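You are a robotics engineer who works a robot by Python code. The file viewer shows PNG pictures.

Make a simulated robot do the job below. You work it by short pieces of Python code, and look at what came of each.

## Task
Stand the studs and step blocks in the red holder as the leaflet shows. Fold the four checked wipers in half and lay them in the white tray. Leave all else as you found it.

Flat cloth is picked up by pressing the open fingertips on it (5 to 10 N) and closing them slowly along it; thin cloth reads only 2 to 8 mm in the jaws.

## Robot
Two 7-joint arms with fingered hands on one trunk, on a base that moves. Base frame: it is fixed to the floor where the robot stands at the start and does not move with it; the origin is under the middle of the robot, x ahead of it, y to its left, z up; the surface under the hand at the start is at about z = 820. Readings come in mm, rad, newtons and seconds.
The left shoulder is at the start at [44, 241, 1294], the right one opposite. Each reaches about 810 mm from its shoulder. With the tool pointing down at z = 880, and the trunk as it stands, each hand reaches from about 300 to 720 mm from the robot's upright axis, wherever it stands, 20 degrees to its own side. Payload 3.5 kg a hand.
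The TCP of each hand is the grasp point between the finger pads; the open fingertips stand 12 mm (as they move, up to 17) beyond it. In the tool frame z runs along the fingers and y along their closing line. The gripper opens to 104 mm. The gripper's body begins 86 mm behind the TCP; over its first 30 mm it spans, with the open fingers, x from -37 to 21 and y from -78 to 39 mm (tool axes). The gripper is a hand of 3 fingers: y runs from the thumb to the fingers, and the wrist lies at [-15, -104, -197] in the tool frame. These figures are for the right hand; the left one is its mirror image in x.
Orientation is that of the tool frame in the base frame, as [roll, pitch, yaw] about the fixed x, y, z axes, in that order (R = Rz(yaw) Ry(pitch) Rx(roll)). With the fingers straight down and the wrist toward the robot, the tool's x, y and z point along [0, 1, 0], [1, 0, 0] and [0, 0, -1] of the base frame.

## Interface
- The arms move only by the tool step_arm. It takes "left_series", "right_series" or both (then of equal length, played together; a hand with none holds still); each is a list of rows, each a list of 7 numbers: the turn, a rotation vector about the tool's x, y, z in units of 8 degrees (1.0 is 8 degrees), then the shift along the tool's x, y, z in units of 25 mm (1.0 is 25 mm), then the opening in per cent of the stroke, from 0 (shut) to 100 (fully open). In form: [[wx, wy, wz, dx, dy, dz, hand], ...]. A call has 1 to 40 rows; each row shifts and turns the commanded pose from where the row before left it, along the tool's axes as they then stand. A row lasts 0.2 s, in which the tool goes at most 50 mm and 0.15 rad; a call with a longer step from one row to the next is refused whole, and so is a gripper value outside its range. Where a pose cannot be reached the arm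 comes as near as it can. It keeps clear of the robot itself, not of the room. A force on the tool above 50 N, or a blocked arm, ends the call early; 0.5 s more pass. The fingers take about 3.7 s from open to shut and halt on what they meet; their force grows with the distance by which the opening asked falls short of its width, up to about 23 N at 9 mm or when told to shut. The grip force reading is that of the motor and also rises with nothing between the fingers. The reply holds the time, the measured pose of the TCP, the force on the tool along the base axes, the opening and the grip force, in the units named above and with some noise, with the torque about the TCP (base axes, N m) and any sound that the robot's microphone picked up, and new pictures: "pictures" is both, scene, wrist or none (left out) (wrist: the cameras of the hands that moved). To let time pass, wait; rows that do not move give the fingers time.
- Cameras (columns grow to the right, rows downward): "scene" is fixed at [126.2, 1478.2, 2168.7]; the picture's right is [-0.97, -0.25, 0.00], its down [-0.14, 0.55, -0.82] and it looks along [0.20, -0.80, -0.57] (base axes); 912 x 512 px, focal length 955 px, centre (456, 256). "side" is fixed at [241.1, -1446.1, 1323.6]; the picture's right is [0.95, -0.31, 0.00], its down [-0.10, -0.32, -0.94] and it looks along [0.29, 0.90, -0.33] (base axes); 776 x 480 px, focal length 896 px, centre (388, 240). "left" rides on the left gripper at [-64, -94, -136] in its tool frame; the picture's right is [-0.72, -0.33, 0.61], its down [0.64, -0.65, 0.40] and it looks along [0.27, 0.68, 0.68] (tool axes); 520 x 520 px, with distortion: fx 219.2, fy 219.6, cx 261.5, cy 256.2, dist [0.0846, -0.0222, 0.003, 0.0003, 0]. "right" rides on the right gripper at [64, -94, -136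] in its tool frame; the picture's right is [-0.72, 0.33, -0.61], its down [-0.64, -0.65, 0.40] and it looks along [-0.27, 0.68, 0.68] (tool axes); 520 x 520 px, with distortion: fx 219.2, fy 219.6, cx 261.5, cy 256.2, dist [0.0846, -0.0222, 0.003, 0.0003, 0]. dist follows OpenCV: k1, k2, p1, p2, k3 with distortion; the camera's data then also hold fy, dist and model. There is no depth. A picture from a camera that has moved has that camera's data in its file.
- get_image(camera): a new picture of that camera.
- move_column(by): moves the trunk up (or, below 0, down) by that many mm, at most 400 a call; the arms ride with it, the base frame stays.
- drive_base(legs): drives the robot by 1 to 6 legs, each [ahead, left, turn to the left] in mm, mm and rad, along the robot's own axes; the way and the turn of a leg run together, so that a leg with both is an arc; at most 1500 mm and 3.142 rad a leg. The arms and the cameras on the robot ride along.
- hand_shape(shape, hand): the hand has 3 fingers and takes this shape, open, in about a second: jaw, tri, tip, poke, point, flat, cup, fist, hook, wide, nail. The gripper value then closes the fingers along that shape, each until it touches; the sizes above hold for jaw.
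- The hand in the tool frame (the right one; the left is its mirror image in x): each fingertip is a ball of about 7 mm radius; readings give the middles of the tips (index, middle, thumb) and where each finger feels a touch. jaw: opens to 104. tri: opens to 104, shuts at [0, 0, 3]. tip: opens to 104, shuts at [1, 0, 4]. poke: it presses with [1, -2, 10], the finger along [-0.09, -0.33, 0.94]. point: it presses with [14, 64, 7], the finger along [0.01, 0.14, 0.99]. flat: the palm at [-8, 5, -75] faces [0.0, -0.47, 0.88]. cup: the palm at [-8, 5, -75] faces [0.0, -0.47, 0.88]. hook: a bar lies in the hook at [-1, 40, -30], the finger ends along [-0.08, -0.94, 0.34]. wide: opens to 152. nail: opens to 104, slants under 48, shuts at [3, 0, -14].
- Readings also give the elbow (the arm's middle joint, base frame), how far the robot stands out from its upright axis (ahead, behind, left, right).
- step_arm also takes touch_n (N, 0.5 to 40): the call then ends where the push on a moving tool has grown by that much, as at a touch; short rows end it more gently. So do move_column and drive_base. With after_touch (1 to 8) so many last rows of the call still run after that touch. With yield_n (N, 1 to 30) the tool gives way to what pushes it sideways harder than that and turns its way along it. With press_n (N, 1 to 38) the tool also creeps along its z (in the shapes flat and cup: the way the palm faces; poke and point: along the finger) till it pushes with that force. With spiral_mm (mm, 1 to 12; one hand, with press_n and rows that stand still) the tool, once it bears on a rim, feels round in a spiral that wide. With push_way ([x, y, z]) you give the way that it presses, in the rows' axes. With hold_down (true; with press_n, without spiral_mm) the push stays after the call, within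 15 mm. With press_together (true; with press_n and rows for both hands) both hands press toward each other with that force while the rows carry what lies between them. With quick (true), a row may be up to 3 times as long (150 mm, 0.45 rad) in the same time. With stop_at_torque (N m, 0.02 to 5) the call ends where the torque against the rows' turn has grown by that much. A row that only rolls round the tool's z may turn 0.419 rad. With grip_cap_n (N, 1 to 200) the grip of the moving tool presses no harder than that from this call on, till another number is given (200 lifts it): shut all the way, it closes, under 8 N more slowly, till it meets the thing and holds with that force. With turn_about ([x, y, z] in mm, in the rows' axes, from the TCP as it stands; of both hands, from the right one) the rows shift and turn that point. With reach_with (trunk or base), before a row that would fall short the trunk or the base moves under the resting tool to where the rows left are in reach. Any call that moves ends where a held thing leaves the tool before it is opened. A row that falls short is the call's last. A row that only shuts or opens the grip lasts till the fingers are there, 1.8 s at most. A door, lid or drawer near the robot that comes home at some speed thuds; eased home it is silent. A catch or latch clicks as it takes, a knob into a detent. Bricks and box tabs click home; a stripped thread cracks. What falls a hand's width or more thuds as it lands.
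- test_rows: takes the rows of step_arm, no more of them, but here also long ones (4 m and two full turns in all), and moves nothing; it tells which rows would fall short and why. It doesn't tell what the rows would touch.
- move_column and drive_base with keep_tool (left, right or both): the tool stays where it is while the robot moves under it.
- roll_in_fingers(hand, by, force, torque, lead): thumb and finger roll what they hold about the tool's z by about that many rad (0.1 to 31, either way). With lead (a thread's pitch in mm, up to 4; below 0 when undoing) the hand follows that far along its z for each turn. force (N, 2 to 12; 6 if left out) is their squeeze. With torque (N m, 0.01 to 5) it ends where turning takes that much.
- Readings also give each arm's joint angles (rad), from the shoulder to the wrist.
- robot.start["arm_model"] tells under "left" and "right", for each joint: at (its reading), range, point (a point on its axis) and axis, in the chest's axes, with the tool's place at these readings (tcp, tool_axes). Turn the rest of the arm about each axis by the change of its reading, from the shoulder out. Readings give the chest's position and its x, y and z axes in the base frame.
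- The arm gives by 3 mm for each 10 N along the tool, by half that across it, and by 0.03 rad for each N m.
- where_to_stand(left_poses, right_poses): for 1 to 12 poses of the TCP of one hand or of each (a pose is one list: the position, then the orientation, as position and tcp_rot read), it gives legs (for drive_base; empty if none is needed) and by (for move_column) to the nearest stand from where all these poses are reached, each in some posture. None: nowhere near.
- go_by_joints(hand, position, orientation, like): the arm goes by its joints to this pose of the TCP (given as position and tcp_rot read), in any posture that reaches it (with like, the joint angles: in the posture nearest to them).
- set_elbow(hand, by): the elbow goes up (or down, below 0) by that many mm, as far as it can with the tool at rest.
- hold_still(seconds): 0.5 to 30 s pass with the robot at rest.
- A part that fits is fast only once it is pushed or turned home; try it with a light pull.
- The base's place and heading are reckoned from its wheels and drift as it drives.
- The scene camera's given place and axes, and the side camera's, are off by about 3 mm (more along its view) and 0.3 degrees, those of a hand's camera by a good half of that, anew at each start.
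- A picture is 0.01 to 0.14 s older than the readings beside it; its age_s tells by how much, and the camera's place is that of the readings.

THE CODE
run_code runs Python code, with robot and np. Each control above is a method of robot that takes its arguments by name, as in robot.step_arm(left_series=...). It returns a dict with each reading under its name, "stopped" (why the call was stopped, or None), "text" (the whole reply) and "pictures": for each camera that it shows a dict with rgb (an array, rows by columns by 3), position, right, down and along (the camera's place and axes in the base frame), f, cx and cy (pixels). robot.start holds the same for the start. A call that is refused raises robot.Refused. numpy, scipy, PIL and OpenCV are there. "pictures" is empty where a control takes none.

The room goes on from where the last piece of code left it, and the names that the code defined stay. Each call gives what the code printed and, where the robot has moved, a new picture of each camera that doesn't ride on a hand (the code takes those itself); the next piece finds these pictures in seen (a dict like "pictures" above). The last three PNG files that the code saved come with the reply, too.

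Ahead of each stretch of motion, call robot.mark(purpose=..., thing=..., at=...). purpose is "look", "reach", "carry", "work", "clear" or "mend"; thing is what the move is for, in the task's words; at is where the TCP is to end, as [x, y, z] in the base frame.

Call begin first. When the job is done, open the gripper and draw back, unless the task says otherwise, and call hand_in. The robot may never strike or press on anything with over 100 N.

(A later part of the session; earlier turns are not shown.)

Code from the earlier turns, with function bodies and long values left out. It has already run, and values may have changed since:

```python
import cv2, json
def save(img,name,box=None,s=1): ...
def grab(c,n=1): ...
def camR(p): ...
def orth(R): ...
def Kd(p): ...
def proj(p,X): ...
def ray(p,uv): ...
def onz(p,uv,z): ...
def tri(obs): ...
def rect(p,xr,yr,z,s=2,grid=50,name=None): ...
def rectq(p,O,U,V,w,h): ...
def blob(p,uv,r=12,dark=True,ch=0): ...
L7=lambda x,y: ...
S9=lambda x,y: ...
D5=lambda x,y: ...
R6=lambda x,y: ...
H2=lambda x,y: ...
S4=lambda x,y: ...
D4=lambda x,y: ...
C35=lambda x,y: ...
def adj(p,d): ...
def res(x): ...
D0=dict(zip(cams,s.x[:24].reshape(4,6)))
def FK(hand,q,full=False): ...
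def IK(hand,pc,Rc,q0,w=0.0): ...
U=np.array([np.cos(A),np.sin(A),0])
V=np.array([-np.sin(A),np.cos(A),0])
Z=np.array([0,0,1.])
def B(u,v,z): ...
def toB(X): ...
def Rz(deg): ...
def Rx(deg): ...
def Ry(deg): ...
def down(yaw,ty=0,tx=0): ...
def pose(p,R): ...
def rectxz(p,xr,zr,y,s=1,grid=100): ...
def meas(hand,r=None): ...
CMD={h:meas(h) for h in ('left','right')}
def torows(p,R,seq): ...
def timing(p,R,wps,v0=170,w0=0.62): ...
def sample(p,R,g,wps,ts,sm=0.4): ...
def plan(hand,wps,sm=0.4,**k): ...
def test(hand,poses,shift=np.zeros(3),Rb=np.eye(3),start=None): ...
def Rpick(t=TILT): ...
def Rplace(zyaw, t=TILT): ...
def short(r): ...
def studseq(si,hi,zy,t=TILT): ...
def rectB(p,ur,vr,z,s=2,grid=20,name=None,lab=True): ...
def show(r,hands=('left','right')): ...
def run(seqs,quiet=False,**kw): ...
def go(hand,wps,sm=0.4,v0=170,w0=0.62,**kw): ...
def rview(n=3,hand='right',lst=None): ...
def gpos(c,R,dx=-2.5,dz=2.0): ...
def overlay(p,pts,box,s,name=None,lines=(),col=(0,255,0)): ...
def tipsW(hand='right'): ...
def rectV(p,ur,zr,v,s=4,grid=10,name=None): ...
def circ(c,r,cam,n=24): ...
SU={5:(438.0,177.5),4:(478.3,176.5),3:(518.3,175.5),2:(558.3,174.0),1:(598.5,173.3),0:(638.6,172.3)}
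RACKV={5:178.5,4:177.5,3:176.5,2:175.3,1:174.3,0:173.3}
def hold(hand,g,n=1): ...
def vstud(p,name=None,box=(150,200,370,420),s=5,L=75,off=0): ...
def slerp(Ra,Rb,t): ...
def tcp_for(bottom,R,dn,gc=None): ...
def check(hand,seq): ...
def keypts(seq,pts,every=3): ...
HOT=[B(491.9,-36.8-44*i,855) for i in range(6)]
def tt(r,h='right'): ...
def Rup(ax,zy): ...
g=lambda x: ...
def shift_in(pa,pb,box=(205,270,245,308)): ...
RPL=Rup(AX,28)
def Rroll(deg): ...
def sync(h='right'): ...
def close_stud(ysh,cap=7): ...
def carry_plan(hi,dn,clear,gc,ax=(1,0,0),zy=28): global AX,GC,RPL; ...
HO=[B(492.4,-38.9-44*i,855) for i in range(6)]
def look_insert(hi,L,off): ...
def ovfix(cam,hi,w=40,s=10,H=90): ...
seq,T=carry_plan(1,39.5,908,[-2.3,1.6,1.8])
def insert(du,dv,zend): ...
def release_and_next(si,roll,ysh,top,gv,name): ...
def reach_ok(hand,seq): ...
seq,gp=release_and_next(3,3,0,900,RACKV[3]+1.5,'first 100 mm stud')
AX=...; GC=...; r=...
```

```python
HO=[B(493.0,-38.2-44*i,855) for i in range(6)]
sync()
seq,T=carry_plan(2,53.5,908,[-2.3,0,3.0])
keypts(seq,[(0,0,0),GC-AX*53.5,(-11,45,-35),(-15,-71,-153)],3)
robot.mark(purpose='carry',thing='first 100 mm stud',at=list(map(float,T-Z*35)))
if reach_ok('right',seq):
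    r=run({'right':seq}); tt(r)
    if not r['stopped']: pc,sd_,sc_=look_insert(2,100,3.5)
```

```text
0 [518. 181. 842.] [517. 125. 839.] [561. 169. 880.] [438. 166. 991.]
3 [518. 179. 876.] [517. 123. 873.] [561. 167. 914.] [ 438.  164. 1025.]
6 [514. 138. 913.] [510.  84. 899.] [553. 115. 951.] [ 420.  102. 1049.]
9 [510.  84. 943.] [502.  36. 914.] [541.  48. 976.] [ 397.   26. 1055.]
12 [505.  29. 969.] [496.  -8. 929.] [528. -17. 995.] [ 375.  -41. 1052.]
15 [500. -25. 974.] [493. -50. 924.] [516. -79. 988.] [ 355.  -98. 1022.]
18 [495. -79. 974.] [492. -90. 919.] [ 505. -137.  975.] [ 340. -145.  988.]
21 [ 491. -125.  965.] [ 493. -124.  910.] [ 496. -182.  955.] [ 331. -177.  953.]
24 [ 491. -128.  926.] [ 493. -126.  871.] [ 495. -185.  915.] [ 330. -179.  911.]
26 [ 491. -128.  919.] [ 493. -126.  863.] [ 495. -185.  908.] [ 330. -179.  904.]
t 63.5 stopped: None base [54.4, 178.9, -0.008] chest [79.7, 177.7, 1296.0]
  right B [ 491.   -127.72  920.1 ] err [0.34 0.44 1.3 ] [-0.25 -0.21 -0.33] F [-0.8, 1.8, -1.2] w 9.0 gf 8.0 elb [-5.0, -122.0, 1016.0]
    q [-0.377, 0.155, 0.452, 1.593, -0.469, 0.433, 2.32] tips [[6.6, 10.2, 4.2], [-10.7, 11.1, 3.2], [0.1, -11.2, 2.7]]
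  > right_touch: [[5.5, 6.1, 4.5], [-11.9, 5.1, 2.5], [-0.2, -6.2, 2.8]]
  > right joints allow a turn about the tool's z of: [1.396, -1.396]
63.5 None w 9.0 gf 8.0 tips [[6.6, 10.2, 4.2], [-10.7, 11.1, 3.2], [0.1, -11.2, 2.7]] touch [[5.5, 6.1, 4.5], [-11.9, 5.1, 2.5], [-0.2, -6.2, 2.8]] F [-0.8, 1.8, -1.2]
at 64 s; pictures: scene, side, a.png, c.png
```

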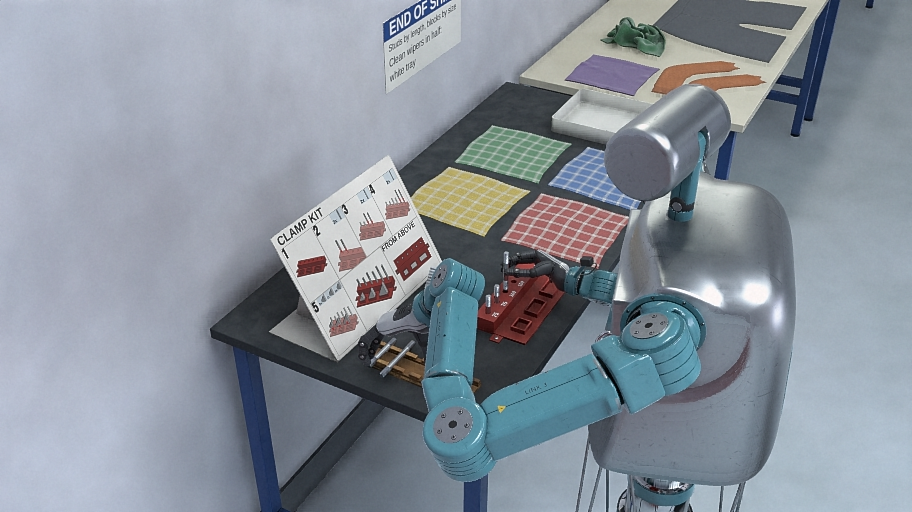

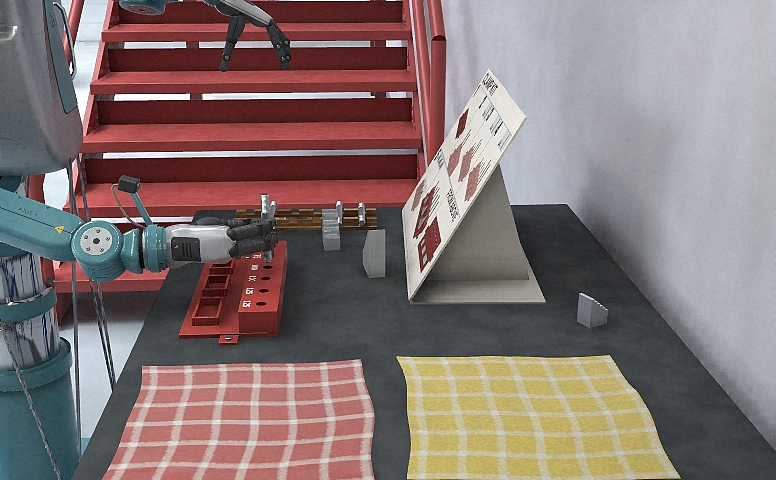

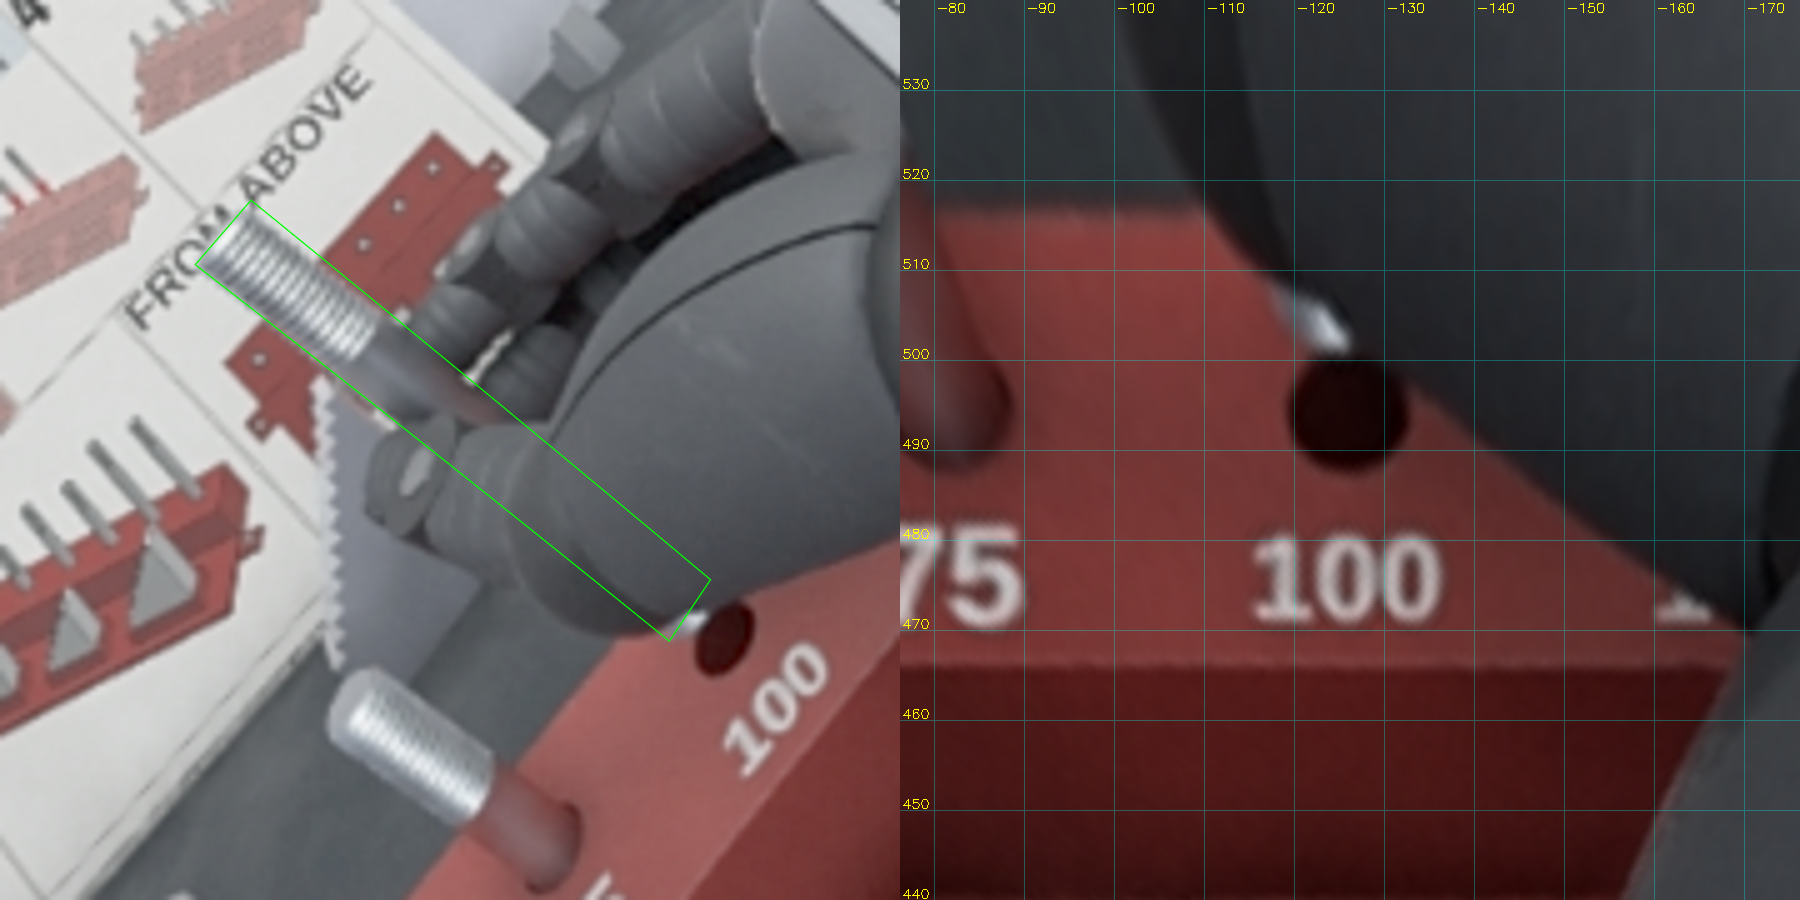

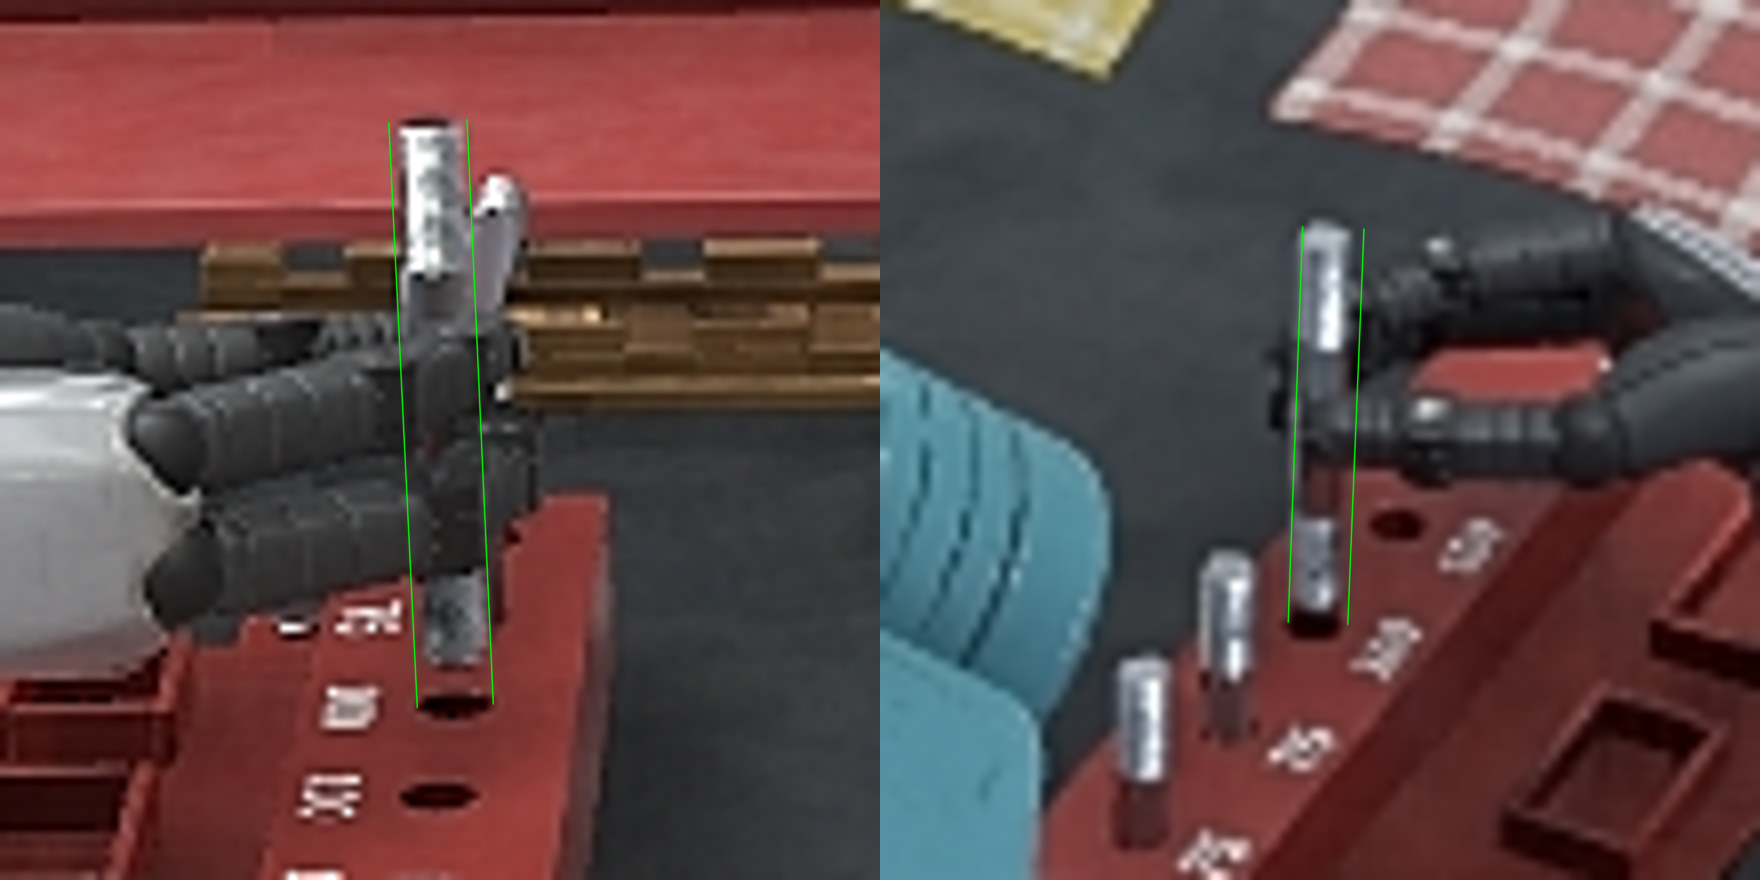

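```python
r=insert(-0.2,0,883)
if not r['stopped']:
    seq,gp=release_and_next(0,3,0,925,RACKV[0]+1.0,'second 100 mm stud')
    seq=[(p-Z*0.9*(k+1)/len(seq),R,g_) for k,(p,R,g_) in enumerate(seq)]
    keypts(seq,[(0,0,0),(-11,45,-35),(-15,-71,-153)],3)
    if reach_ok('right',seq):
        r=run({'right':seq})
        pb=rview(2); GC=np.array([-2.3,0,1.8]); AX=np.array([1.,0,0])
        save(vstud(pb,L=100,off=2,s=5),'a.png')
```

```text
t 65.1 stopped: stopped in row 6 (right hand): the force on the tool changed by as much as was asked; the commanded pose now lies on the row's line, as far along as the tool got base [54.4, 178.9, -0.008] chest [79.6, 177.8, 1296.3]
  right B [ 491.17 -127.57  909.2 ] err [ 0.73  0.49 27.5 ] [-0.3  -0.32 -0.22] F [-0.1, 2.1, -1.9] w 7.7 gf 9.0 elb [1.0, -119.0, 1014.0]
    q [-0.356, 0.148, 0.454, 1.541, -0.461, 0.466, 2.295] tips [[6.6, 10.2, 4.2], [-12.3, 11.4, 3.9], [1.6, -11.3, 2.8]]
  > right_touch: [[6.9, 6.9, 4.6], [-12.1, 5.6, 4.6], [1.4, -5.2, 3.9]]
  > right joints allow a turn about the tool's z of: [1.396, -1.222]
  > stopped in row 6 (right hand): the force on the tool changed by as much as was asked; the commanded pose now lies on the row's line, as far along as the tool got
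65.1 stopped in row 6 (right hand): the force on the tool changed by as much as was asked; the commanded pose now lies on the row's line, as far along as the tool got w 7.7 gf 9.0 tips [[6.6, 10.2, 4.2], [-12.3, 11.4, 3.9], [1.6, -11.3, 2.8]] touch [[6.9, 6.9, 4.6], [-12.1, 5.6, 4.6], [1.4, -5.2, 3.9]] F [-0.1, 2.1, -1.9]
at 65 s; pictures: scene, side
```

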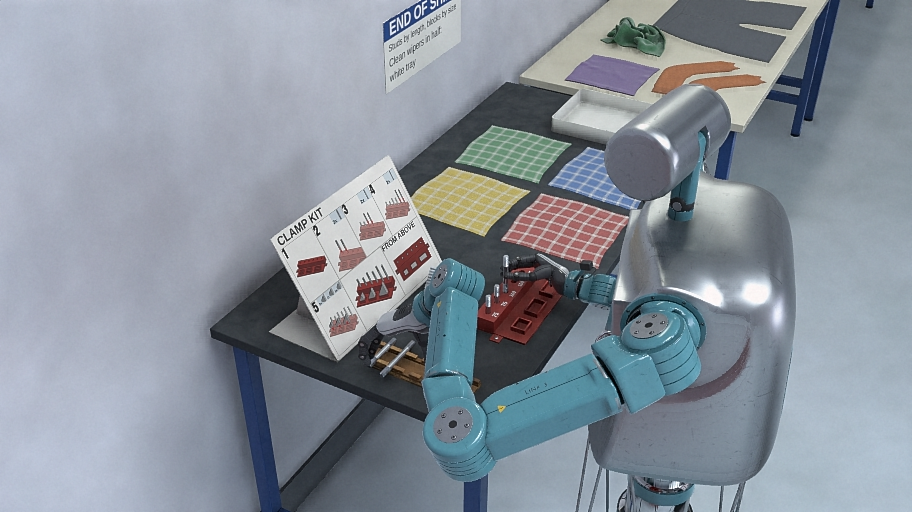

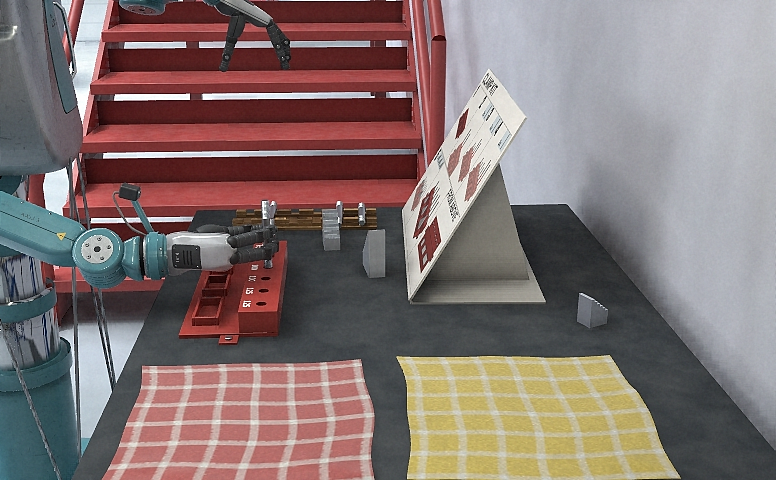

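```python
pd,sd2,sc2=look_insert(2,100,3.5)
q=adj(pd,D0['right']); q['rgb']=(255*(pd['rgb']/255.)**0.6).astype(np.uint8)
hc=B(494.2,-126,855)
overlay(q,[],(270,305,330,365),15,'b.png',[[hc+6.8*(U*np.cos(t)+V*np.sin(t)) for t in np.linspace(0,6.29,30)]])
```

```text
at 65 s; pictures: a.png, c.png, b.png
```

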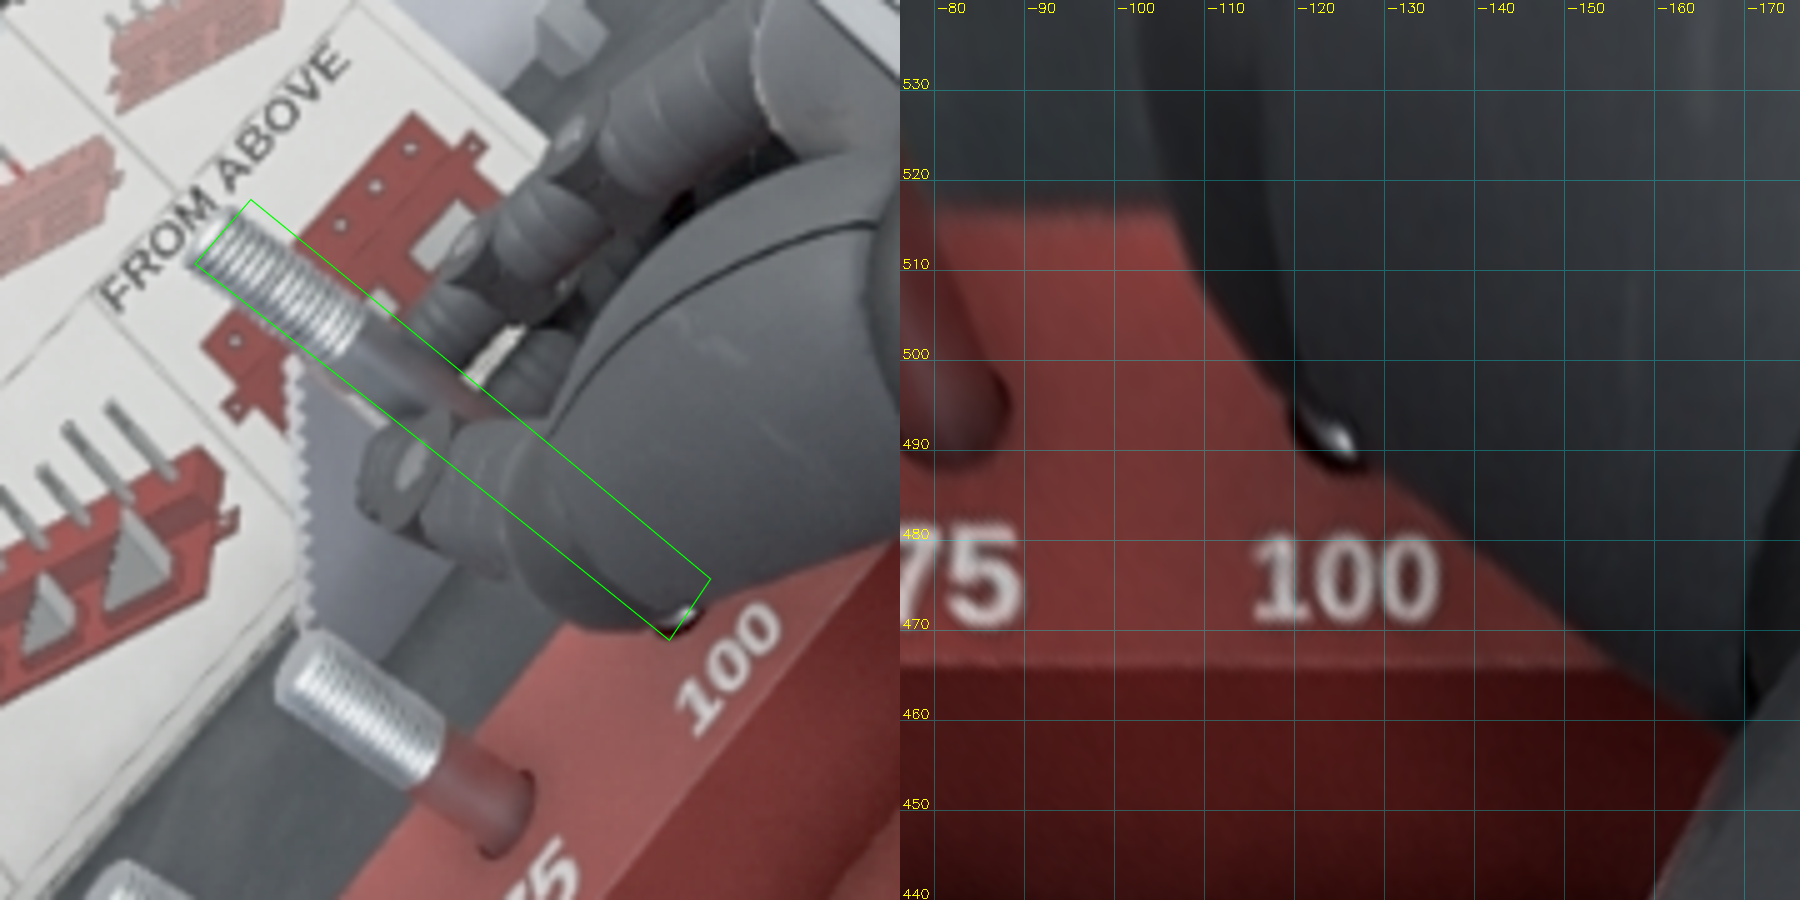

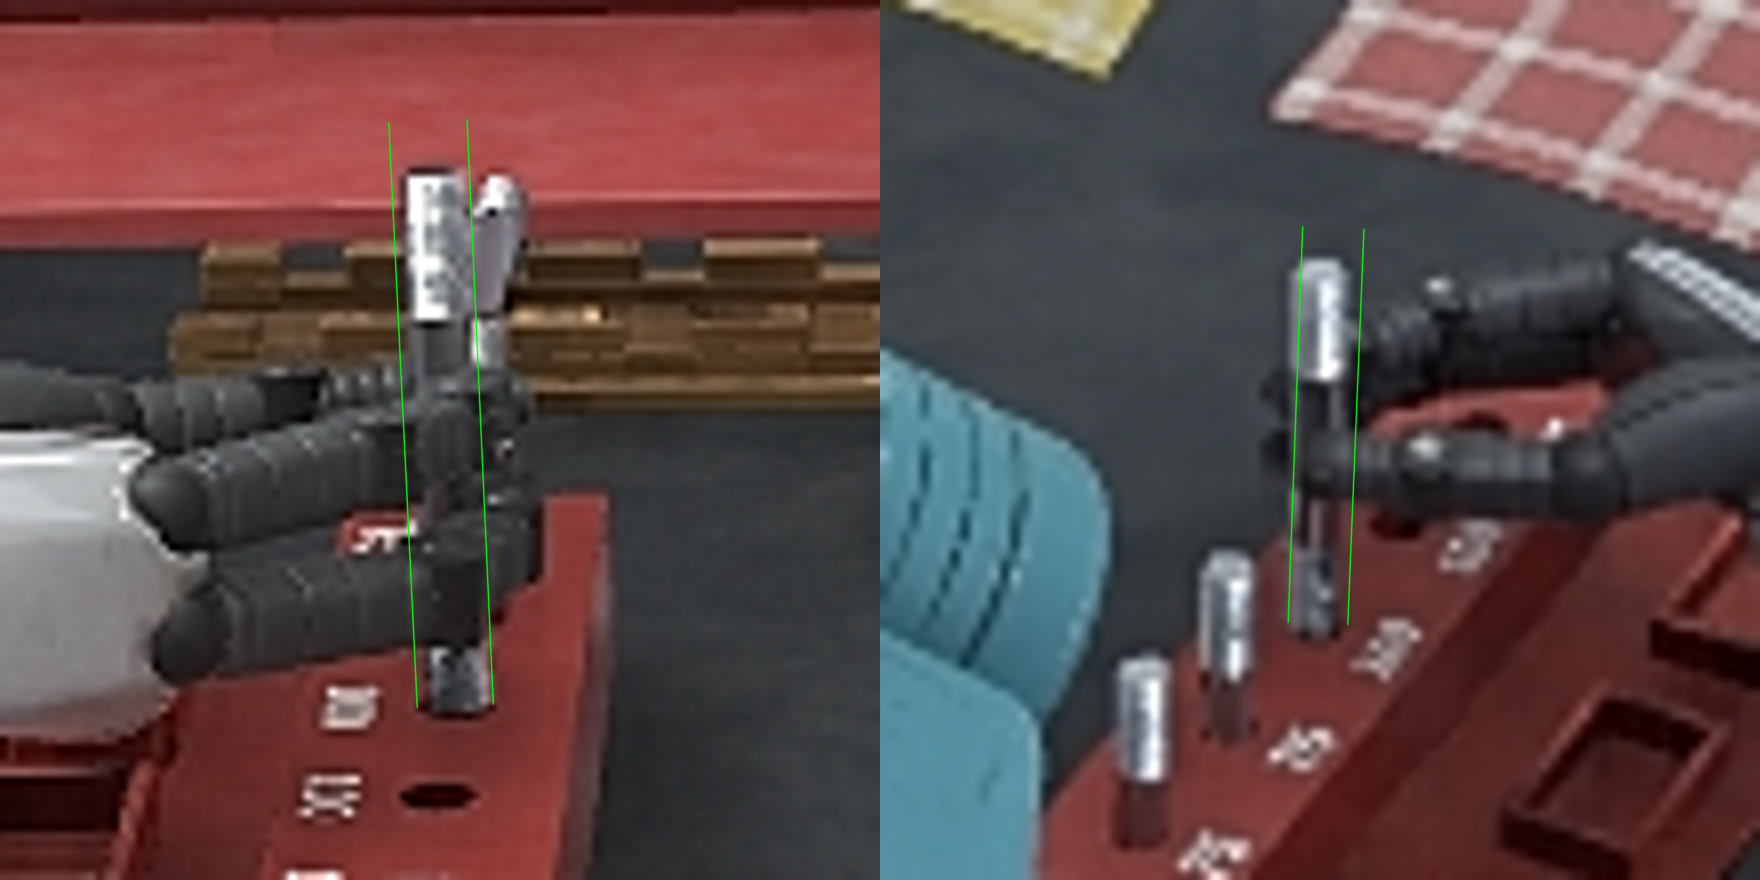

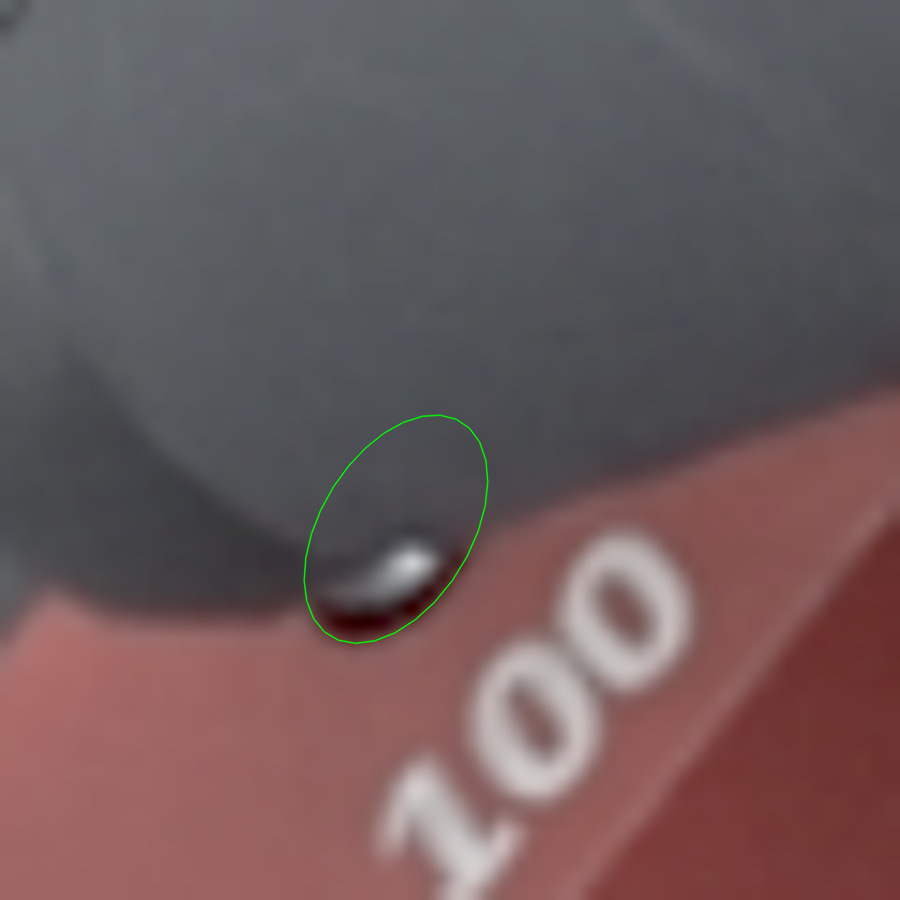

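```python
sync(); p_,R_=CMD['right']; T=p_+B(-1.2,0.3,0)
r=go('right',[(T+Z*0.3,R_,0,5),(T-Z*4,R_,0,10),(T-Z*25,R_,0,22)],sm=0.2,touch_n=3.5); tt(r)
```

```text
t 67.6 stopped: None base [54.4, 178.9, -0.008] chest [79.6, 177.8, 1296.3]
  right B [ 489.4  -127.51  884.5 ] err [-0.61 -0.09  0.3 ] [-0.    0.13  0.02] F [-0.8, 2.2, -1.5] w 7.4 gf 8.4 elb [14.0, -115.0, 1009.0]
    q [-0.309, 0.133, 0.464, 1.417, -0.45, 0.552, 2.241] tips [[6.1, 11.0, 3.9], [-10.4, 11.7, 3.6], [0.7, -10.9, 2.9]]
  > right_touch: [[6.2, 6.6, 4.0], [-11.3, 6.1, 4.0], [-0.3, -6.8, 2.9]]
  > right joints allow a turn about the tool's z of: [1.396, -1.047]
67.6 None w 7.4 gf 8.4 tips [[6.1, 11.0, 3.9], [-10.4, 11.7, 3.6], [0.7, -10.9, 2.9]] touch [[6.2, 6.6, 4.0], [-11.3, 6.1, 4.0], [-0.3, -6.8, 2.9]] F [-0.8, 2.2, -1.5]
at 68 s; pictures: scene, side
```

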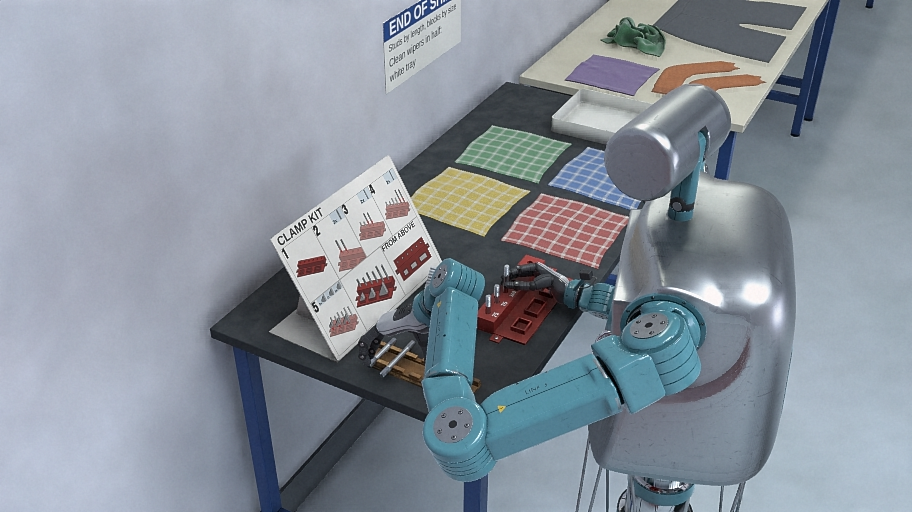

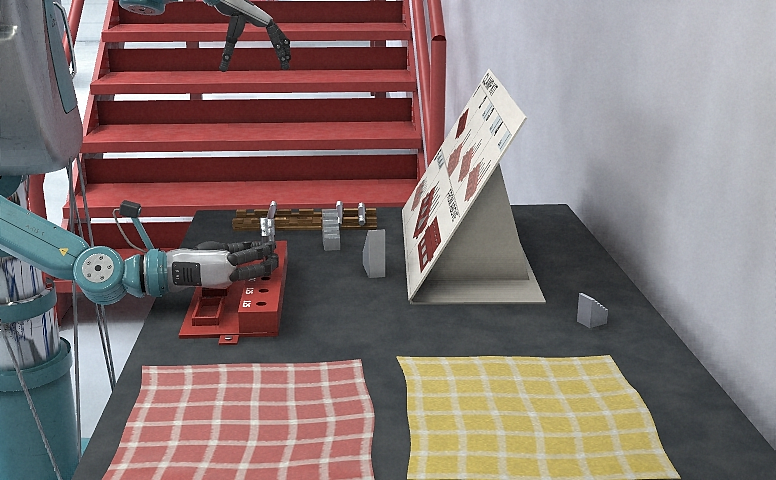

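```python
def fetch(si,top,gv,name,L,deeper=0.7,cap=8):
    global GC,AX,pb
    seq,gp=release_and_next(si,3,0,top,gv,name)
    seq=[(p-Z*deeper*(k+1)/len(seq),R,g_) for k,(p,R,g_) in enumerate(seq)]
    keypts(seq,[(0,0,0),(-11,45,-35),(-15,-71,-153)],3)
    if not reach_ok('right',seq): return
    r=run({'right':seq})
    if r['stopped']: return
    dz=meas('right')[0][2]-839.6
    sync()
    if abs(dz)>0.5:
        p_,R_=CMD['right']; sq=[(p_-Z*dz,R_,21),(p_-Z*dz,R_,12)]+[(p_-Z*dz,R_,0)]*4
        r=run({'right':sq},quiet=True,grip_cap_n=cap); tt(r)
    else: r=close_stud(0,cap)
    pb=rview(2); GC=np.array([-2.3,0,1.8]); AX=np.array([1.,0,0])
    save(vstud(pb,L=L,off=2,s=5),'a.png'); show(r,('right',))
fetch(0,925,RACKV[0]+0.5,'second 100 mm stud',100)
```

```text
68.8 None w 21.8 gf 0.1 tips [[6.7, 18.0, 4.1], [-11.3, 18.1, 3.7], [-0.1, -18.7, 2.9]] touch None F [-0.5, 1.4, -1.0]
0 [ 487. -130.  887.] [ 491. -187.  876.] [ 326. -180.  872.]
3 [ 471. -144.  929.] [ 476. -201.  920.] [ 310. -197.  919.]
6 [ 489. -109.  966.] [ 499. -166.  969.] [ 334. -175.  982.]
9 [524. -44. 968.] [542. -96. 986.] [ 383. -116. 1027.]
12 [559.  24. 964.] [586. -17. 994.] [ 438.  -40. 1063.]
15 [602. 105. 925.] [638.  79. 962.] [ 503.   63. 1056.]
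18 [637. 173. 883.] [680. 161. 920.] [ 557.  159. 1031.]
21 [639. 176. 847.] [681. 164. 885.] [559. 163. 997.]
23 [639. 176. 839.] [681. 164. 877.] [559. 163. 989.]
t 74.6 stopped: None base [54.4, 178.9, -0.008] chest [79.6, 177.8, 1296.5]
  right B [637.75 176.83 840.5 ] err [-0.59  0.91  1.  ] [-0.13  0.01 -0.13] F [-0.3, -0.1, 0.3] w 22.1 gf 0.0 elb [319.0, -121.0, 1095.0]
    q [0.85, 0.276, -1.044, 1.077, 0.159, -1.045, 1.152] tips [[6.7, 18.0, 4.1], [-11.3, 18.1, 3.7], [-0.1, -18.7, 2.9]]
  > right joints allow a turn about the tool's z of: [0.698, -0.873]
76.8 None w 9.9 gf 7.6 tips [[4.7, 10.9, 3.8], [-11.4, 11.3, 3.7], [0.0, -11.3, 2.7]] touch [[5.8, 6.0, 2.8], [-11.2, 6.2, 2.7], [-0.1, -5.6, 2.9]] F [0.1, 0.4, 0.4]
t 76.8 stopped: None base [54.4, 178.9, -0.008] chest [79.6, 177.8, 1296.5]
  right B [637.94 176.88 839.5 ] err [ 0.2  0.  -0.1] [0.   0.11 0.01] F [0.1, 0.4, 0.4] w 9.9 gf 7.6 elb [319.0, -121.0, 1095.0]
    q [0.85, 0.274, -1.044, 1.073, 0.159, -1.042, 1.154] tips [[4.7, 10.9, 3.8], [-11.4, 11.3, 3.7], [0.0, -11.3, 2.7]]
  > right_touch: [[5.8, 6.0, 2.8], [-11.2, 6.2, 2.7], [-0.1, -5.6, 2.9]]
  > right joints allow a turn about the tool's z of: [0.698, -0.873]
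at 77 s; pictures: scene, side, a.png
```

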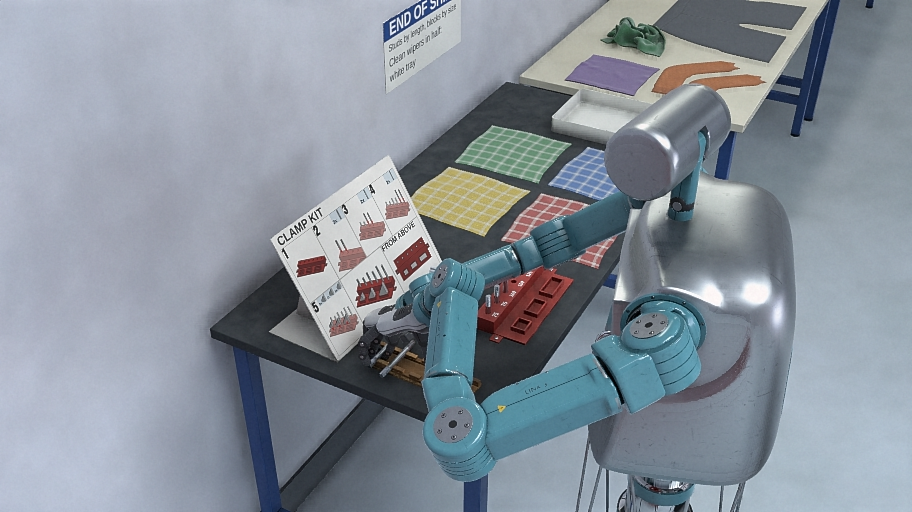

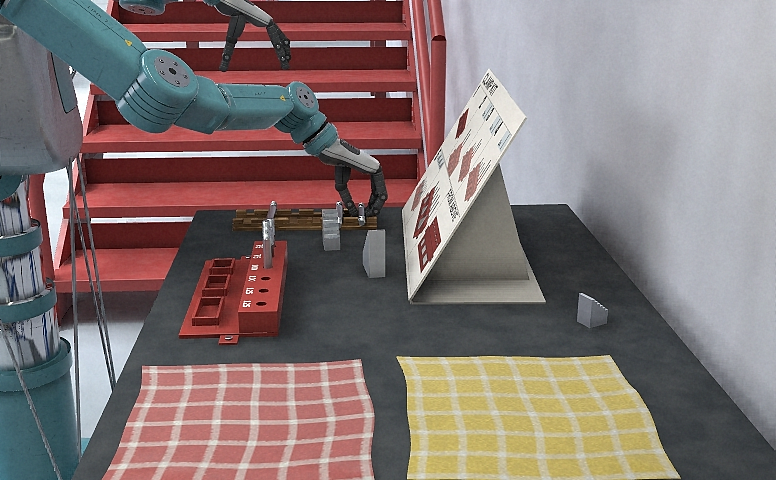

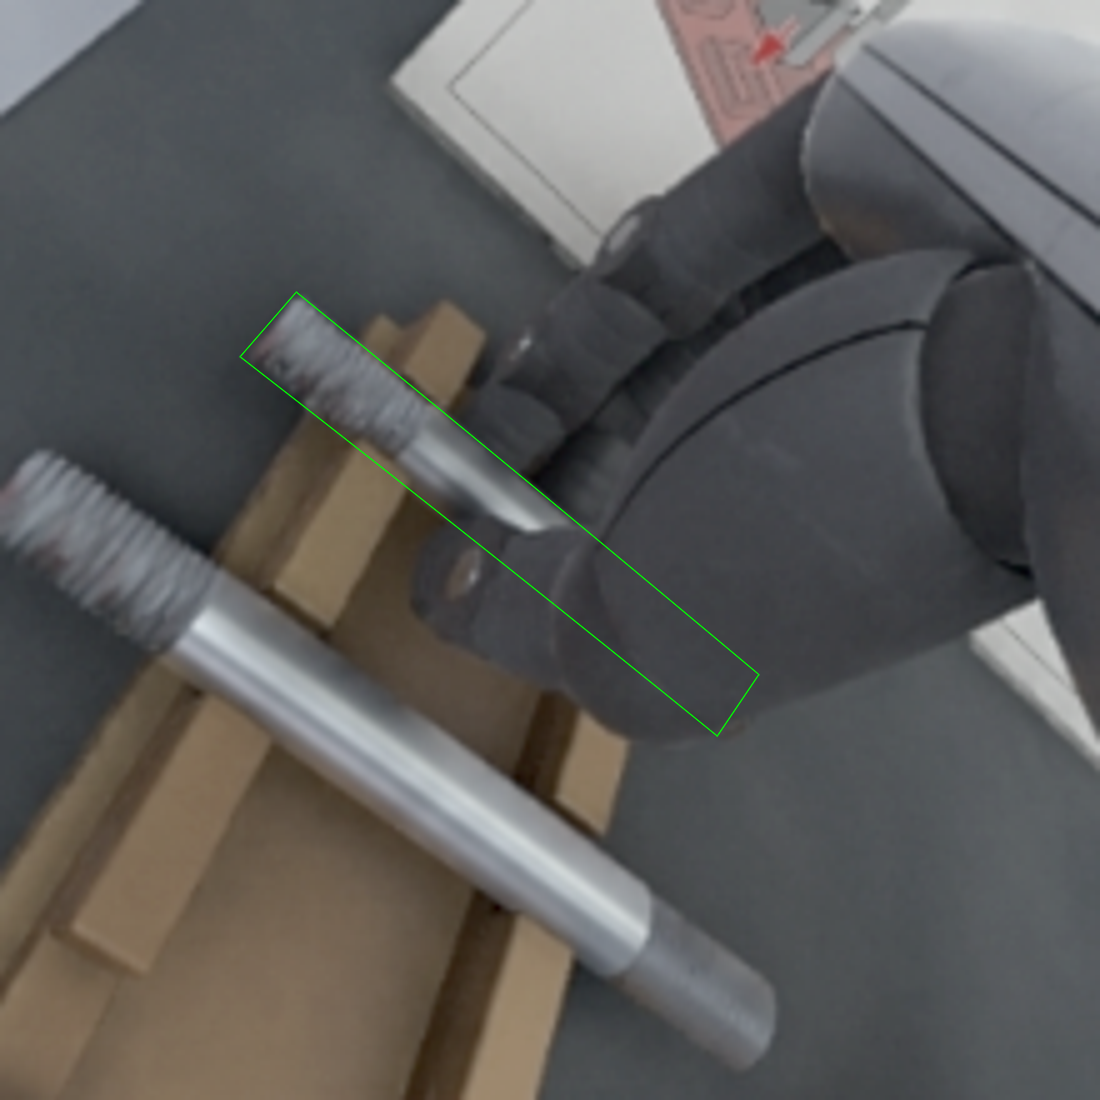

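```python
HO=[B(492.2,-38.2-44*i,855) for i in range(6)]
def carry_plan(hi,dn,clear,gc,ax=(1,0,0),zy=28,lift=60):
    global GC,AX,RPL
    GC=np.array(gc,float); AX=np.array(ax,float)/np.linalg.norm(ax); RPL=Rup(AX,zy)
    p_,R_=CMD['right']; T=tcp_for(HO[hi]+Z*7,RPL,dn)
    w2=p_+Z*lift
    w4=T.copy(); w4[2]=max(T[2]+18,clear+dn+12)
    wm=0.5*w2+0.5*w4; wm[2]=max(w4[2]-8,w2[2]+35)
    return plan('right',[(p_+Z*12,R_,0,40),(w2,R_,0,110),(wm,slerp(R_,RPL,0.5),0),(w4,RPL,0),(T+Z*10,RPL,0,90),(T,RPL,0,40)],0.5,w0=0.5),T
sync()
seq,T=carry_plan(3,53.5,930,[-2.3,0.2,2.6])
keypts(seq,[(0,0,0),GC-AX*53.5,(-11,45,-35),(-15,-71,-153)],2)
robot.mark(purpose='carry',thing='second 100 mm stud',at=list(map(float,T-Z*35)))
if reach_ok('right',seq):
    r=run({'right':seq}); tt(r)
    if not r['stopped']: pc,sd_,sc_=look_insert(3,100,3.5)
```

```text
0 [638. 177. 841.] [637. 121. 839.] [681. 165. 879.] [558. 163. 990.]
2 [638. 177. 859.] [637. 121. 856.] [681. 165. 897.] [ 558.  163. 1008.]
4 [635. 171. 895.] [634. 115. 891.] [678. 157. 933.] [ 554.  154. 1043.]
6 [621. 138. 919.] [618.  84. 907.] [661. 117. 957.] [ 530.  106. 1058.]
8 [605.  98. 939.] [598.  47. 918.] [639.  69. 975.] [ 502.   51. 1065.]
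10 [588.  58. 959.] [580.  12. 929.] [618.  21. 992.] [ 473.   -2. 1068.]
12 [571.  19. 979.] [563. -21. 941.] [ 596.  -26. 1006.] [ 445.  -50. 1068.]
14 [554. -21. 989.] [546. -54. 944.] [ 574.  -71. 1010.] [ 417.  -94. 1057.]
16 [537. -61. 990.] [531. -85. 941.] [ 553. -115. 1004.] [ 392. -134. 1036.]
18 [ 520. -100.  992.] [ 516. -116.  939.] [ 532. -157.  998.] [ 367. -169. 1016.]
20 [ 504. -140.  994.] [ 503. -146.  939.] [ 511. -198.  990.] [ 345. -201.  995.]
22 [ 492. -169.  985.] [ 493. -168.  930.] [ 496. -226.  975.] [ 331. -221.  972.]
24 [ 490. -172.  953.] [ 492. -170.  898.] [ 495. -229.  942.] [ 329. -223.  938.]
26 [ 490. -172.  925.] [ 492. -170.  869.] [ 495. -229.  914.] [ 329. -223.  910.]
28 [ 490. -172.  918.] [ 492. -170.  862.] [ 495. -229.  907.] [ 329. -223.  903.]
t 82.9 stopped: None base [54.4, 178.9, -0.008] chest [79.5, 177.7, 1297.2]
  right B [ 491.28 -172.46  917.7 ] err [ 0.93 -0.92 -0.1 ] [-0.01 -0.    0.22] F [-1.0, 1.8, -1.9] w 8.6 gf 7.7 elb [-1.0, -150.0, 1023.0]
    q [-0.372, 0.25, 0.494, 1.482, -0.428, 0.511, 2.368] tips [[5.7, 9.9, 4.6], [-11.4, 11.3, 3.7], [0.6, -12.2, 3.2]]
  > right_touch: [[5.3, 4.9, 3.9], [-11.2, 5.4, 3.1], [0.2, -5.3, 3.4]]
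  > right joints allow a turn about the tool's z of: [1.222, -1.047]
82.9 None w 8.6 gf 7.7 tips [[5.7, 9.9, 4.6], [-11.4, 11.3, 3.7], [0.6, -12.2, 3.2]] touch [[5.3, 4.9, 3.9], [-11.2, 5.4, 3.1], [0.2, -5.3, 3.4]] F [-1.0, 1.8, -1.9]
at 83 s; pictures: scene, side, a.png, c.png
```

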